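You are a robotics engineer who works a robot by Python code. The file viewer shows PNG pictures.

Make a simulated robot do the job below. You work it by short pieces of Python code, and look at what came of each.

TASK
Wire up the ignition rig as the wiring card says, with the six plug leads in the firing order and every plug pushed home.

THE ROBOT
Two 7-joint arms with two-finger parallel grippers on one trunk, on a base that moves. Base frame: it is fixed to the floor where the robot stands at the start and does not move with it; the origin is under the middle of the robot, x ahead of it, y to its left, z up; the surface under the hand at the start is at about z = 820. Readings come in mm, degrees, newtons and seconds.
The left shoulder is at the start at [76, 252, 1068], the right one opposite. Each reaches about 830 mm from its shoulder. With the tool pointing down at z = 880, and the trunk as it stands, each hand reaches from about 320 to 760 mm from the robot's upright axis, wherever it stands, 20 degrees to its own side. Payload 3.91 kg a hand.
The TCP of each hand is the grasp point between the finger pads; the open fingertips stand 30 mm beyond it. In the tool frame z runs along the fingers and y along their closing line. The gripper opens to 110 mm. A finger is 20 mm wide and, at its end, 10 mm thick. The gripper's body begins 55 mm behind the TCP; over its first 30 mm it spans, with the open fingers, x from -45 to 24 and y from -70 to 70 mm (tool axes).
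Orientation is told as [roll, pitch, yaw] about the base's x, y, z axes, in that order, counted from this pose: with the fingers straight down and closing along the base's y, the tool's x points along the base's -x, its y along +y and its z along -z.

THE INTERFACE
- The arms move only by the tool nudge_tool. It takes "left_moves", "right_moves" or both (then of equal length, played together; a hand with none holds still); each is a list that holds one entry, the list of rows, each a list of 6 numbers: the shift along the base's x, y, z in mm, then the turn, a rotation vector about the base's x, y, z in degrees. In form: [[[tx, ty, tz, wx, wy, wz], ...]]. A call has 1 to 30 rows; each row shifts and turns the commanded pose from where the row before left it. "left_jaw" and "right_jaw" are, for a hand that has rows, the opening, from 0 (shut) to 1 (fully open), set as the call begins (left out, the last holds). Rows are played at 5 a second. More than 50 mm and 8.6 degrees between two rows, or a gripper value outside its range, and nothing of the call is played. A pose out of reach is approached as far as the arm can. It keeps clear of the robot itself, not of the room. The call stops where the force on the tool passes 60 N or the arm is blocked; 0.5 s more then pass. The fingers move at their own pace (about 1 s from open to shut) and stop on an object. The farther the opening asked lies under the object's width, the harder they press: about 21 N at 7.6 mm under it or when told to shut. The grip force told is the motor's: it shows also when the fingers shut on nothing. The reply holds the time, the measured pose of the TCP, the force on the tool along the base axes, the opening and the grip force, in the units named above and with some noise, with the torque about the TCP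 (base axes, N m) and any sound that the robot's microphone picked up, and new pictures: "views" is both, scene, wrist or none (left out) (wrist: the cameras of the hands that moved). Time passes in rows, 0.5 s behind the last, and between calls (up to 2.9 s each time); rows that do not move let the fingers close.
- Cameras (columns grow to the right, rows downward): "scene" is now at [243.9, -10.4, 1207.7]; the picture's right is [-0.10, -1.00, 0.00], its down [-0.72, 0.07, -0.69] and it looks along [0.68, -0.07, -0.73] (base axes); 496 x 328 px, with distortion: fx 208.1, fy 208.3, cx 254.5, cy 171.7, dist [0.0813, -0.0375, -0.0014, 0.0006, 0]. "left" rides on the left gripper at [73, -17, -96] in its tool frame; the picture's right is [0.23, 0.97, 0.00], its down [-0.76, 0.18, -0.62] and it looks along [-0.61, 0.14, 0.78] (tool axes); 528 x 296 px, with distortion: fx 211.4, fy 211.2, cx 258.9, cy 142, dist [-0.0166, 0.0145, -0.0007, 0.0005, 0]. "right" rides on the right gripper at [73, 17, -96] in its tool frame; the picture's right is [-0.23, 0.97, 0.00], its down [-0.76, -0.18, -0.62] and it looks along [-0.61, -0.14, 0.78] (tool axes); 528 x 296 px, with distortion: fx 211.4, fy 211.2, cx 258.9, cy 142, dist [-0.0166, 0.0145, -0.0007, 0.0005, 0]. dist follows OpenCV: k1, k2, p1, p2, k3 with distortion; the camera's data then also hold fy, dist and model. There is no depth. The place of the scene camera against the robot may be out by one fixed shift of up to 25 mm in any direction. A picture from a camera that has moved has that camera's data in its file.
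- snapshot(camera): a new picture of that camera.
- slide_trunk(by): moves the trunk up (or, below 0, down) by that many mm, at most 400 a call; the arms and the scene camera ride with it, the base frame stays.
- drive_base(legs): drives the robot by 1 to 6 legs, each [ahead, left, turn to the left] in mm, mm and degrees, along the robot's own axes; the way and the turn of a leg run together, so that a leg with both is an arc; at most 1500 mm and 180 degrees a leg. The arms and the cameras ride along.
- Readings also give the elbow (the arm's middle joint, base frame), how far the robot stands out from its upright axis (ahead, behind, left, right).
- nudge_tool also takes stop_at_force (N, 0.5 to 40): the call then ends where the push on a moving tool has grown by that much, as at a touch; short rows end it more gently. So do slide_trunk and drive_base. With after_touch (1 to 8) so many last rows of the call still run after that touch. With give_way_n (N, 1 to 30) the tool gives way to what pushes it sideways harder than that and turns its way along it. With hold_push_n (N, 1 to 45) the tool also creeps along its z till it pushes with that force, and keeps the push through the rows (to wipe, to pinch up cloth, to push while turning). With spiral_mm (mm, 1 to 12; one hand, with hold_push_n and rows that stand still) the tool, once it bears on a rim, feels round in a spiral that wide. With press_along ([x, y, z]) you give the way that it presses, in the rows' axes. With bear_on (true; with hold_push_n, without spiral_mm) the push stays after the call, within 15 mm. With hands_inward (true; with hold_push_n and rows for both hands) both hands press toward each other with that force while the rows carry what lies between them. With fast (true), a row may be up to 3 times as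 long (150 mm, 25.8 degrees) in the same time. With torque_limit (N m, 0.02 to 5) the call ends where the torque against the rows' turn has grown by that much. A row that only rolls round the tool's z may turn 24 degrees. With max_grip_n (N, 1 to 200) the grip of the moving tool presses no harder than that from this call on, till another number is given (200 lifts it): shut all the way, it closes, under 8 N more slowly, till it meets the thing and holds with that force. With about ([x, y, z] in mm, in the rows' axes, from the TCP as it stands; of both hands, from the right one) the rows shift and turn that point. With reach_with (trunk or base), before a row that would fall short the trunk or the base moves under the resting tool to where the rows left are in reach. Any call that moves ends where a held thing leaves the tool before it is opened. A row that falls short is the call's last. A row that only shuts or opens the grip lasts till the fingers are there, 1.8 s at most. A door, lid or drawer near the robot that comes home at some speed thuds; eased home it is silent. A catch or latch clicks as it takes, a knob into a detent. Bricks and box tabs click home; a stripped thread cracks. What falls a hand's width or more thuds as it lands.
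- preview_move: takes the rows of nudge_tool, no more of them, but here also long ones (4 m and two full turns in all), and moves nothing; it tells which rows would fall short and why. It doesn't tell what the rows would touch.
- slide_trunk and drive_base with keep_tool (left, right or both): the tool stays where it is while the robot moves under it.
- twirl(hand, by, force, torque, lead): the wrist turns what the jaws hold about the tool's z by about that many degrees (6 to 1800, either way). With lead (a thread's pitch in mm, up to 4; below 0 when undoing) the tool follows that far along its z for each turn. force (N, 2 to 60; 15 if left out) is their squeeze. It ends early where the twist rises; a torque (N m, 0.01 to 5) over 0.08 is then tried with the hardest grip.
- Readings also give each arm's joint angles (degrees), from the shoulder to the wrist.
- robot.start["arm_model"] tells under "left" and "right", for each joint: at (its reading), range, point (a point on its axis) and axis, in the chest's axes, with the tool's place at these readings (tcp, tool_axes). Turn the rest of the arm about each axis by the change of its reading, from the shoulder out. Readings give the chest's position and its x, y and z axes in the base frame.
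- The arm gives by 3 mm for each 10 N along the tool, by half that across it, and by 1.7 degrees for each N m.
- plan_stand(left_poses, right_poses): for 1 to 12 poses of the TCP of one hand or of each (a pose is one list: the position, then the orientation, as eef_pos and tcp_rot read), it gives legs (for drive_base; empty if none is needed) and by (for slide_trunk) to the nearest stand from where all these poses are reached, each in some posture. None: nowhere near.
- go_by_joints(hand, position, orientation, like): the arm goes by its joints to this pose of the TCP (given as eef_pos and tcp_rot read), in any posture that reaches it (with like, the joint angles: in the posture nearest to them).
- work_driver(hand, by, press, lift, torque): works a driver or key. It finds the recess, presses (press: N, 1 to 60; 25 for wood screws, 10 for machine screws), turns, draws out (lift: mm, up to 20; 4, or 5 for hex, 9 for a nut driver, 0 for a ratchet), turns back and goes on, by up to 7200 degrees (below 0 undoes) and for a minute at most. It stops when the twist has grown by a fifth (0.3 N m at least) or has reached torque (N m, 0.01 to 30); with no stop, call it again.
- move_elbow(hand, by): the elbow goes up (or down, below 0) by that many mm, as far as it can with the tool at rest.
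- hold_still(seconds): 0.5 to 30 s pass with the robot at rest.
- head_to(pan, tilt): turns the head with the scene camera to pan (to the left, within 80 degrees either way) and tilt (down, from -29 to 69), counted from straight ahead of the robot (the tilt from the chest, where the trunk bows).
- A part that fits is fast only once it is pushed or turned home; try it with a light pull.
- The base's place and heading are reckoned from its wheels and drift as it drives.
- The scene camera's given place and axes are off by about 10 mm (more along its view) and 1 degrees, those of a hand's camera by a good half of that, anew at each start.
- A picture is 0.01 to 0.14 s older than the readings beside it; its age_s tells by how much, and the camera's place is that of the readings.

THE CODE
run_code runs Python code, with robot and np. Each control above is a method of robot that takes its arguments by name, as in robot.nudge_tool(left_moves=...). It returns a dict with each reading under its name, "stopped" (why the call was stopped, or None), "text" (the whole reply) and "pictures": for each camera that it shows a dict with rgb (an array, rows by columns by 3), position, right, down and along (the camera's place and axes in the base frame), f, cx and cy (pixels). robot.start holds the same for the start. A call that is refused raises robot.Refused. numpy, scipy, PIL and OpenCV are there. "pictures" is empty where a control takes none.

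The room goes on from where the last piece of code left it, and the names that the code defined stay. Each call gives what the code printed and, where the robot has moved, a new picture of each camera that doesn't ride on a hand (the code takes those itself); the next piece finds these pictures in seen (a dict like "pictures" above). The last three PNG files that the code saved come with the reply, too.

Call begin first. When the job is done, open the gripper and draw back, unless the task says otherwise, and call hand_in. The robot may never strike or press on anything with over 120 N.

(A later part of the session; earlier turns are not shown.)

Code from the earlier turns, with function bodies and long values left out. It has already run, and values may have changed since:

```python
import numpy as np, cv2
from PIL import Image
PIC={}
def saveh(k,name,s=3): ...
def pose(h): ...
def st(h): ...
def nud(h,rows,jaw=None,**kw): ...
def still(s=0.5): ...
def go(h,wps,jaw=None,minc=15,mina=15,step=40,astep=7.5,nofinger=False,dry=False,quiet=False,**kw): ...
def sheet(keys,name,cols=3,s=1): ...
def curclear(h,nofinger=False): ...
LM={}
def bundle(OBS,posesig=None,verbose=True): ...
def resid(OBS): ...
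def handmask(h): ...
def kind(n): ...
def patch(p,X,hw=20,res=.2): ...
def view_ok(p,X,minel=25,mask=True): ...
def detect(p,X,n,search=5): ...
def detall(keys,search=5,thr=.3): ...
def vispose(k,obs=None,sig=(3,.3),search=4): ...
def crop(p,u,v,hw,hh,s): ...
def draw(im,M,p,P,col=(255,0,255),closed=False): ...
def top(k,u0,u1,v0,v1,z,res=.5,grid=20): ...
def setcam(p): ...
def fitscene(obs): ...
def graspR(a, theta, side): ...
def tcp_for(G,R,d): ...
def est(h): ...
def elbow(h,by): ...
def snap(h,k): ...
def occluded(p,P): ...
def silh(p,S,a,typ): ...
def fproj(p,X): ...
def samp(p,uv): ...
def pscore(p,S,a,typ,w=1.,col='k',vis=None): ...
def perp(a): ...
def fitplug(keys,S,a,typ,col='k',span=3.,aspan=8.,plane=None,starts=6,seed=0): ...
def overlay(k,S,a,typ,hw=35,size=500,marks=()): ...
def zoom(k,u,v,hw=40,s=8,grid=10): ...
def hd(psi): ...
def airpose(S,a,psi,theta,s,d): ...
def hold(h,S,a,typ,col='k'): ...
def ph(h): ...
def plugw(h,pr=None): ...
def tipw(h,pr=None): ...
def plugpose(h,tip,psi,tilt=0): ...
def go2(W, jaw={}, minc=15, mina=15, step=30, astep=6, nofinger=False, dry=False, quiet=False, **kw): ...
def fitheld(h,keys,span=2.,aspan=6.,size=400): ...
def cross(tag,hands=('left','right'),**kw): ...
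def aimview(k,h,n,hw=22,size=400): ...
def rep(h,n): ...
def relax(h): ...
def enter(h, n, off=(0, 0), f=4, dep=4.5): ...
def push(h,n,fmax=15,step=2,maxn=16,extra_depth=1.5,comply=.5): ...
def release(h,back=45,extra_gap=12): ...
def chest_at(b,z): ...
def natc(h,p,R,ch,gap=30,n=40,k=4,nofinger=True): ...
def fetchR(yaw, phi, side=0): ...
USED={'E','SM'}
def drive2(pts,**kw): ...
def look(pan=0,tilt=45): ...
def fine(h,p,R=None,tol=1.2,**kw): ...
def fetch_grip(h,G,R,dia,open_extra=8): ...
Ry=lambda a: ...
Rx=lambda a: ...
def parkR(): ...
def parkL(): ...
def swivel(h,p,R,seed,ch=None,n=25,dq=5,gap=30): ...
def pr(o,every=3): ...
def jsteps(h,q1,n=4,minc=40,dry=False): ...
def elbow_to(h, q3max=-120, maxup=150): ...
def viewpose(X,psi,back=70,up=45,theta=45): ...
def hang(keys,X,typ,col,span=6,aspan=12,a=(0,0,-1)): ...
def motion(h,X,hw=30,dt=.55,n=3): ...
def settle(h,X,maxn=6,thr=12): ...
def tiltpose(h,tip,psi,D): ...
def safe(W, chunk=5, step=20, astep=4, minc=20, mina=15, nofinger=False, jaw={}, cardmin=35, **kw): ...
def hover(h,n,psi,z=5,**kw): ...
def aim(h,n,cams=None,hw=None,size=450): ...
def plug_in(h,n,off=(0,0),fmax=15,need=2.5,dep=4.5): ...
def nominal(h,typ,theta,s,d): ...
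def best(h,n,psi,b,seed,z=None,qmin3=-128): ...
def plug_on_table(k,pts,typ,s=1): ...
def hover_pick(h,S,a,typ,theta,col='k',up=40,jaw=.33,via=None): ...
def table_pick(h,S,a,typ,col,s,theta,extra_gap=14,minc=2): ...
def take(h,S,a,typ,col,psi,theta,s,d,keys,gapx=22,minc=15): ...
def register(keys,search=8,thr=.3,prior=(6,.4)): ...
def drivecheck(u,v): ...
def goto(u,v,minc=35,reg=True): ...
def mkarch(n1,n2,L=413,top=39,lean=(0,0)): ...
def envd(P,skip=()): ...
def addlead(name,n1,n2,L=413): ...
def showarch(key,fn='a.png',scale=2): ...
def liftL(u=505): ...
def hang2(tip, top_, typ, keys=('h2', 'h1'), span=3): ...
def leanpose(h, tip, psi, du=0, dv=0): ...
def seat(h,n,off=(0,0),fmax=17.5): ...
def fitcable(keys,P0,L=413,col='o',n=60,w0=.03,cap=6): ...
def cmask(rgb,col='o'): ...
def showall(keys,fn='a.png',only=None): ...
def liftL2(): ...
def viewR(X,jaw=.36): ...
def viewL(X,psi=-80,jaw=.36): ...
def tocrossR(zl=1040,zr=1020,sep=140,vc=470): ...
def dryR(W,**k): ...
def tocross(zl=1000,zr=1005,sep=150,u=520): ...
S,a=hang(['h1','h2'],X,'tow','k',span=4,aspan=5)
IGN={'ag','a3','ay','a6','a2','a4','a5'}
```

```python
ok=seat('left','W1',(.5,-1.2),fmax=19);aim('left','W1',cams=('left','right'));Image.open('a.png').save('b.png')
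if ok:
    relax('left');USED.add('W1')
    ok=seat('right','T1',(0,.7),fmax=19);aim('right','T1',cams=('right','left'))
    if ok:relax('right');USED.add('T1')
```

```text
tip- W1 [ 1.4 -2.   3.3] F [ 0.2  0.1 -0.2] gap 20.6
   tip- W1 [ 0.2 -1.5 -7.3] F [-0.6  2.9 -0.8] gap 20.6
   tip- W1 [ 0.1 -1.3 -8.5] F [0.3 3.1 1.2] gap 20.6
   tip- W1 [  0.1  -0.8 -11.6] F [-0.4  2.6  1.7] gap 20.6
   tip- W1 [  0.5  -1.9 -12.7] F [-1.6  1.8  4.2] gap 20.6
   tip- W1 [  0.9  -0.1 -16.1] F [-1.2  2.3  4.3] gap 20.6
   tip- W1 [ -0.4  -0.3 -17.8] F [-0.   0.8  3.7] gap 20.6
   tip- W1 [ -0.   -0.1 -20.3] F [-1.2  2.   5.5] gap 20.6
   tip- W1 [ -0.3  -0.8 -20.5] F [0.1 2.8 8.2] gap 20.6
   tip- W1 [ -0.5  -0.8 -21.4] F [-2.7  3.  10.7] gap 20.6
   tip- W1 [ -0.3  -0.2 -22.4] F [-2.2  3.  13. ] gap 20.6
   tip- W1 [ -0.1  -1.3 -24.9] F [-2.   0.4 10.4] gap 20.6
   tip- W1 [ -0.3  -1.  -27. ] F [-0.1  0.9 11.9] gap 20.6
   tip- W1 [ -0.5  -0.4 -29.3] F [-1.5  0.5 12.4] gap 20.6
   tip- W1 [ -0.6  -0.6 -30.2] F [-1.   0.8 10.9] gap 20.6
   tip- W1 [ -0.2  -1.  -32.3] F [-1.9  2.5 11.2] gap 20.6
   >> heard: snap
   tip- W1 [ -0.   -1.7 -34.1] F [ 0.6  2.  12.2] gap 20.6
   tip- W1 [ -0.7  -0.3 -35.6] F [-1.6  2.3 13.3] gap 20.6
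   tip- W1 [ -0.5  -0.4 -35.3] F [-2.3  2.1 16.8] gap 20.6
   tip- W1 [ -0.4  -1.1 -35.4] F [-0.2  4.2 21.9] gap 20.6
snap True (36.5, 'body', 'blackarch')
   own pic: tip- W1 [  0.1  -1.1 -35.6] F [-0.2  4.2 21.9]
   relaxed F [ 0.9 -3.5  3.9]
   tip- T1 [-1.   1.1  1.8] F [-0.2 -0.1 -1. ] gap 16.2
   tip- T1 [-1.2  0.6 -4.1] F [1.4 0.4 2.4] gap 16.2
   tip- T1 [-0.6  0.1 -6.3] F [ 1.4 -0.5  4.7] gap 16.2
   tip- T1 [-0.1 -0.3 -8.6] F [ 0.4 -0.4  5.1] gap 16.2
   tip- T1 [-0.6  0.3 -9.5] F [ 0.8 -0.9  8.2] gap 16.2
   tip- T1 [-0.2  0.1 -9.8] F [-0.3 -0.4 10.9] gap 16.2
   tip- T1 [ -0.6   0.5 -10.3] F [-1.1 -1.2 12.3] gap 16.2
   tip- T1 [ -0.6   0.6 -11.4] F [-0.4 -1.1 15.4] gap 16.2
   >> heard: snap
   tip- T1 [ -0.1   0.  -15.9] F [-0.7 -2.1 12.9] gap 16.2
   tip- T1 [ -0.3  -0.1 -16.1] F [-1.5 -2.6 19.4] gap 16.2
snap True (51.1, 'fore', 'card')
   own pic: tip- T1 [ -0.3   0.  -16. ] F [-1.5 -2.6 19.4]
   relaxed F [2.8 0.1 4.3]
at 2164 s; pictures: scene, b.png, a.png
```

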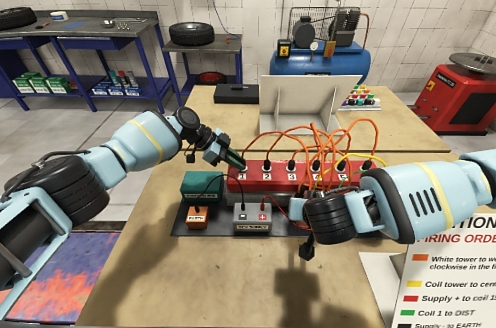

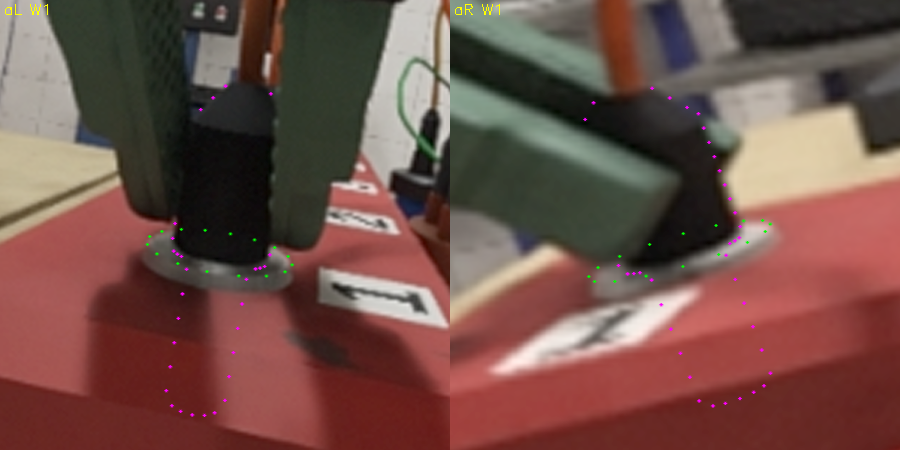

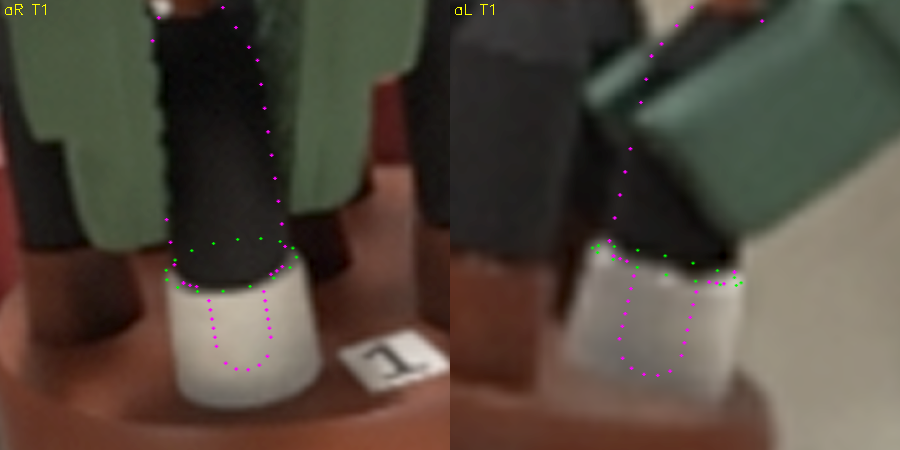

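```python
release('right',back=45,extra_gap=7);release('left',back=50,extra_gap=14)
pL,RL=pose('left');pR,RR=pose('right')
go2([{'left':(pL+[0,45,25],RL),'right':(pR+[-35,5,-8],(0,-40,0))}],step=10,astep=3,stop_at_force=4,minc=10)
addlead('a1','T1','W1')
still();snap('left','yL');snap('right','yR');snap('scene','s');saveh('s','a.png',2)
for k,fn in(('yR','b.png'),('yL','c.png')):
    im=cv2.resize(PIC[k]['rgb'][:200],None,fx=3,fy=3,interpolation=cv2.INTER_CUBIC)[::-1,::-1]
    Image.fromarray((255*(im/255.)**.7).astype(np.uint8)).save(fn)
```

```text
relaxed F [ 0.9  0.9 -1.6]
right pos [ 567.8  262.6 1010.8] rot [ -0.  -40.2  -6.1] F [0.2 1.1 0.9] gap 23.0 gf 0.0 q [ 100   32 -113  132   38  -88  114] stopped None
   relaxed F [ 1.2 -3.2  2. ]
left pos [ 775.   496.5 1010.8] rot [  0.4 -46.8 -92.6] F [-0.3  0.4  0.2] gap 34.6 gf 0.1 q [ 82  22 -75  47 118 -71 -78] stopped None
left pos [ 774.4  541.4 1037.4] rot [  0.4 -46.8 -92.6] F [-0.7  0.2  0. ] gap 34.6 gf 0.1 q [ 83  27 -72  50 118 -75 -78] stopped None
right pos [ 532.1  268.6 1001.6] rot [ -0.1 -40.3  -0.2] F [ 0.   0.3 -0.5] gap 23.0 gf 0.1 q [  98   32 -115  138   33  -89  114] stopped None
at 2179 s; pictures: scene, a.png, b.png, c.png
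```

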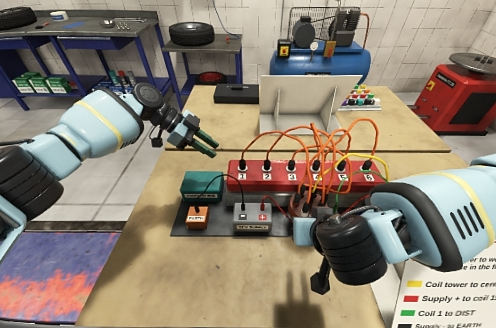

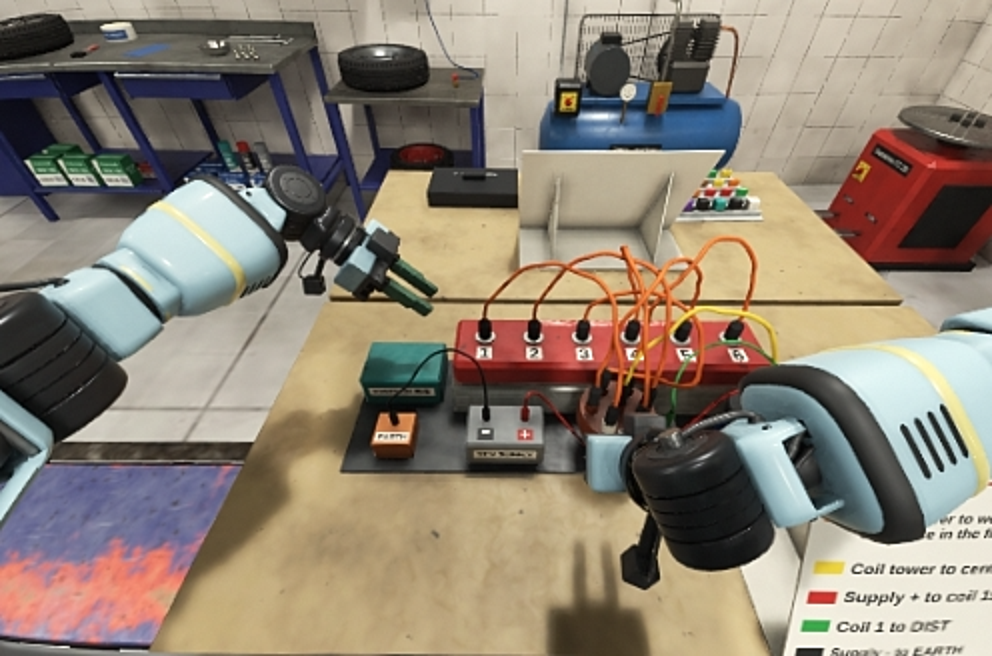

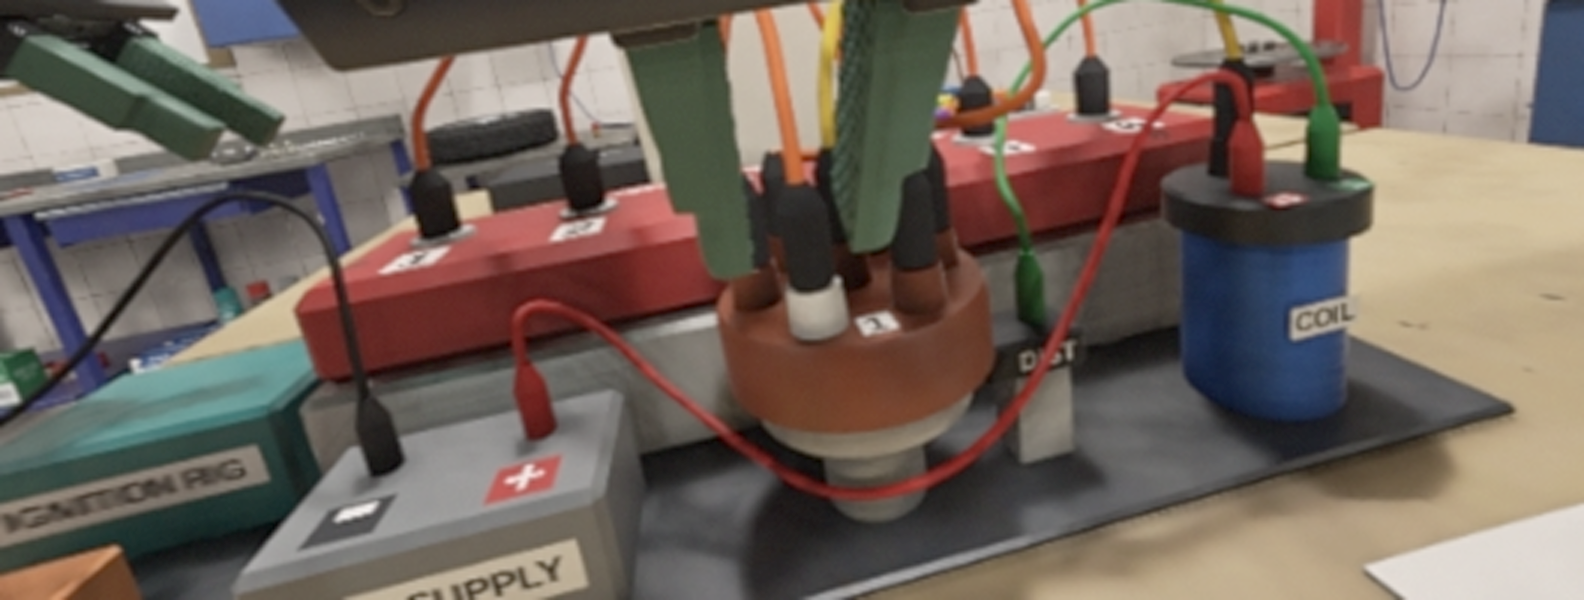

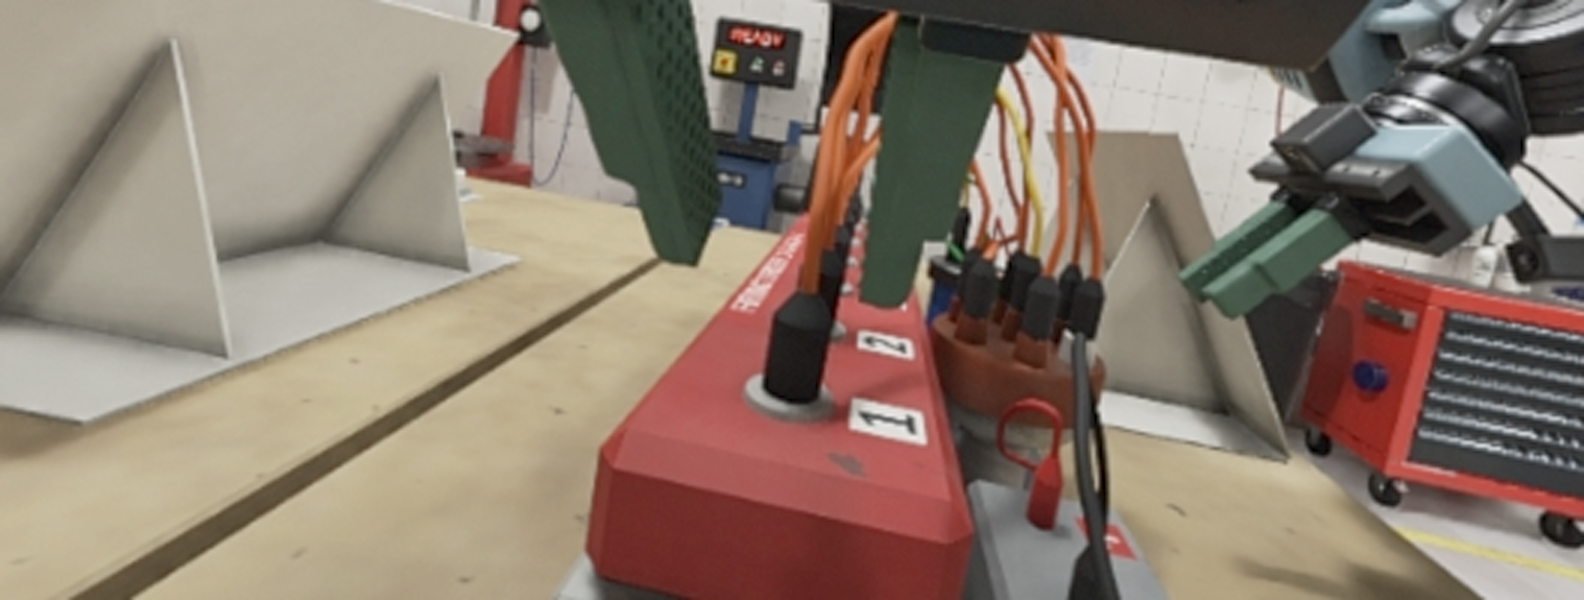

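```python
try:
    print(IGN)
    print(parkL(), parkR())
except Exception as e:
    print(e)
r = robot.hold_still(seconds=0.5)
print(r['text'])
```

```text
{'ay', 'a3', 'ag', 'a2', 'a4', 'a5', 'a6'}
(array([ 670.7,  760.6, 1250. ]), array([[-0.6,  0.5,  0.7],
       [ 0.3,  0.9, -0.4],
       [-0.8,  0. , -0.6]])) (array([ 670.7,   20.6, 1300. ]), array([[-0.6, -0.4,  0.7],
       [-0.3,  0.9,  0.3],
       [-0.8,  0. , -0.6]]))
clock: 2179.2
left_eef_pos: [889.9, 314.2, 1037.1]
left_tcp_rot: [0.3, -46.8, -107.9]
left_force: [0.0, 0.2, -0.1]
left_mean force: [-0.11, -0.09, -0.08]
left_ft_torque: [0.0, 0.01, 0.01]
left_finger_gap: 34.6
left_grasp_force: 0.0
left_joint angles: [82.9, 26.7, -72.5, 49.6, 118.2, -75.2, -77.8]
left_elbow: [667.7, 605.0, 1180.8]
right_eef_pos: [584.6, 115.4, 1001.7]
right_tcp_rot: [-0.1, -40.4, -15.5]
right_force: [-0.5, -0.4, -0.1]
right_mean force: [0.09, -0.13, 0.21]
right_ft_torque: [-0.04, -0.04, -0.01]
right_finger_gap: 23.0
right_grasp_force: 0.0
right_joint angles: [98.3, 32.0, -114.8, 137.5, 33.2, -88.7, 114.2]
right_elbow: [452.5, -145.9, 1241.4]
trunk travel left (down, up): [-509.0, 5.0]
robot x, y, heading: [267.9, 328.4, -15.5]
stands out: [661.0, 280.0, 448.0, 478.0]
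chest position: [256.0, 331.5, 1259.0]
chest axes: [[0.9524, -0.2686, -0.144], [0.2714, 0.9625, 0.0], [0.1386, -0.0391, 0.9896]]
head pan, tilt: [0.0, 45.0]
at 2179 s; pictures: scene
```

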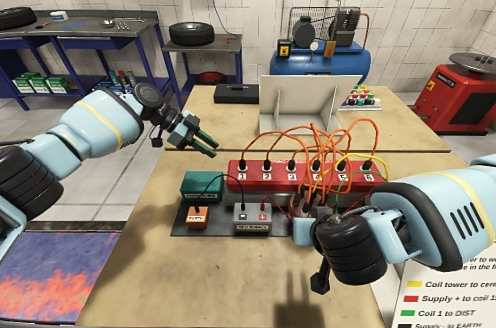

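```python
IGN=set()
for h in('left','right'): print(h,curclear(h))
try:
    safe([{'left':((720,620,1200),(0,-45,-55)),'right':((545,270,1170),(0,-32,35))}],step=25,astep=5,chunk=8,minc=12)
except Exception as e:
    print('EXC',repr(e))
```

```text
left (65.7, 'body', 'blackarch')
right (46.2, 'finger', 'pT1')
left pos [ 719.4  621.1 1197. ] rot [ -0.3 -44.6 -54.4] F [ 0.8 -0.2  0.5] gap 34.6 gf 0.1 q [ 98  56 -77  95 103 -60 -16] stopped None
      (218.1, 'body', 'blackarch')
right pos [ 546.7  267.8 1172.3] rot [ -0.1 -31.7  35.1] F [ 1.1 -1.6 -0.5] gap 23.0 gf 0.0 q [ 125   48 -102  134   82  -63   56] stopped None
      (134.4, 'body', 'a4')
at 2181 s; pictures: scene
```

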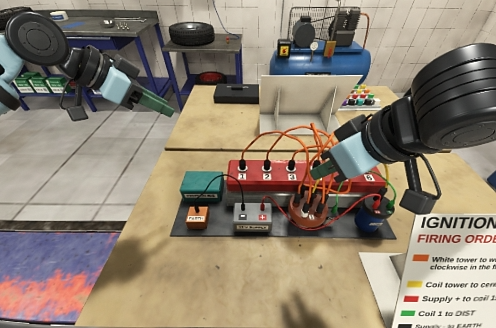

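```python
try:
    snap('right','fr'); saveh('fr','a.png',2)
    snap('left','fl'); saveh('fl','b.png',2)
    safe([{'left':parkL(),'right':((610,150,1300),(0,-45,35))}],step=25,astep=5,chunk=8,minc=12)
    for h in('left','right'):
        nud(h,[[0]*6]*6,jaw=1); st(h); print(curclear(h))
except Exception as e:
    print('EXC',repr(e))
```

```text
left pos [ 671.3  760.6 1252.1] rot [  0.1 -50.1 -30.2] F [-0.6 -0.3  0.7] gap 34.6 gf 0.0 q [102  77 -74 107  96 -58   2] stopped None
      (303.9, 'body', 'blackarch')
right pos [ 607.7  152.4 1299.4] rot [  0.3 -44.9  35. ] F [-0.8  0.3  0.2] gap 23.0 gf 0.0 q [130  66 -94 120  98 -63  23] stopped None
      (210.2, 'cam', 'card')
left pos [ 671.4  760.4 1252. ] rot [  0.1 -50.1 -30.2] F [-0.7  0.4  0.2] gap 109.6 gf 0.0 q [102  77 -74 107  96 -58   2] stopped None
(244.2, 'finger', 'blackarch')
right pos [ 607.7  152.4 1299.1] rot [  0.3 -44.9  35. ] F [-0.5 -0.8  0.5] gap 109.6 gf 0.1 q [130  66 -94 120  98 -63  23] stopped None
(145.5, 'finger', 'a6')
at 2188 s; pictures: scene, a.png, b.png
```

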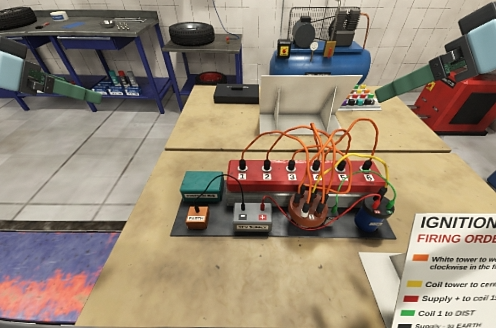

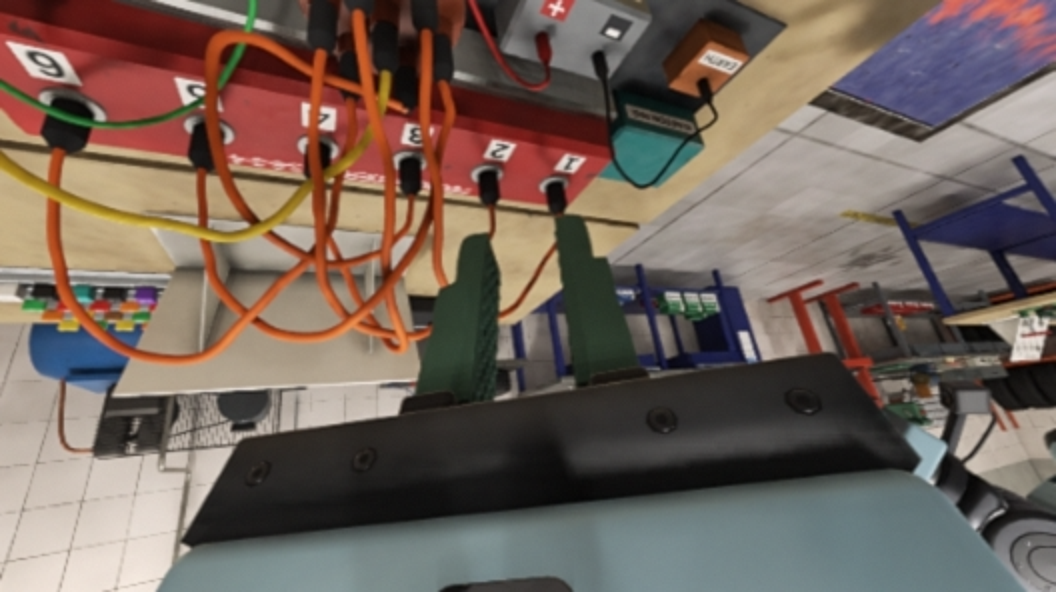

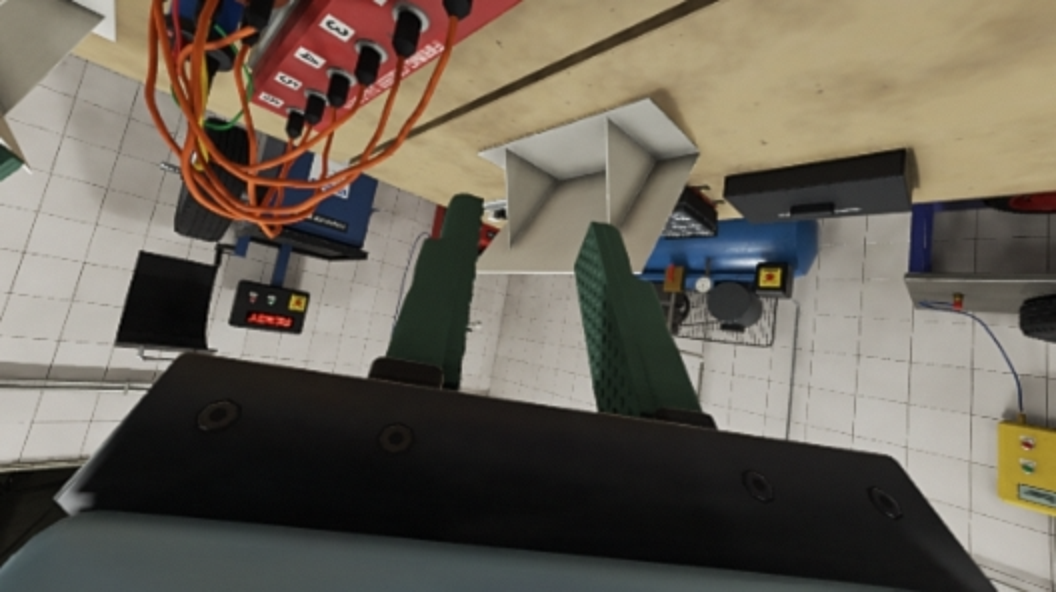

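```python
from PIL import Image
a=robot.snapshot(camera='scene')['pictures']['scene']['rgb']
r=robot.hold_still(seconds=5)
print([l for l in r['text'].split('\n') if 'sound' in l.lower() or 'clock' in l])
b=robot.snapshot(camera='scene')['pictures']['scene']['rgb']
d=np.abs(a.astype(int)-b.astype(int))[110:245,165:405]
print('mean diff',d.mean(),'max',d.max())
Image.fromarray(np.asarray(b,np.uint8)[110:245,165:405]).resize((1200,675),Image.LANCZOS).save('a.png')
```

```text
['clock: 2192.6']
mean diff 1.0051440329218106 max 47
at 2193 s; pictures: scene, a.png
```

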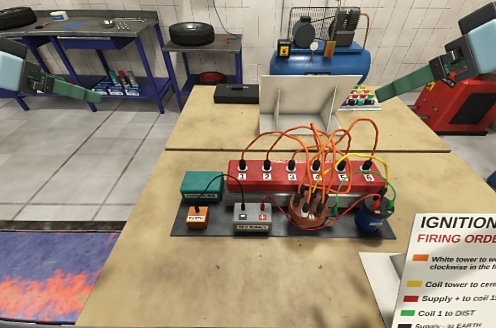

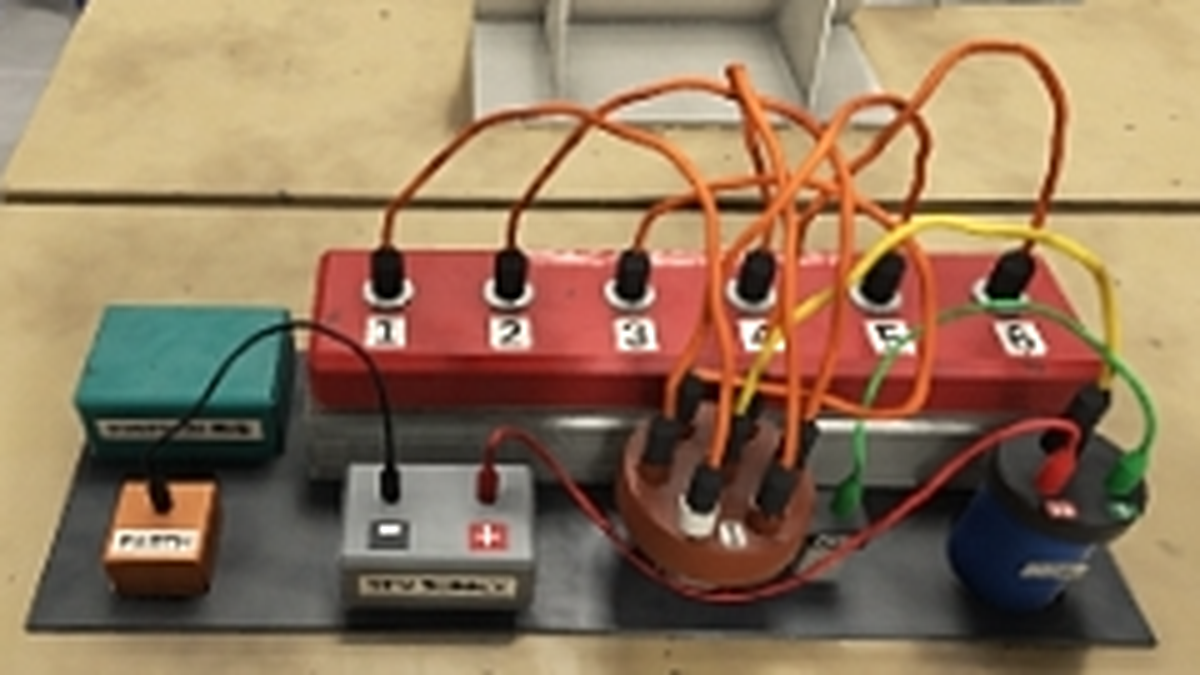

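Request:
hand_in()

```text
Handed in.
```

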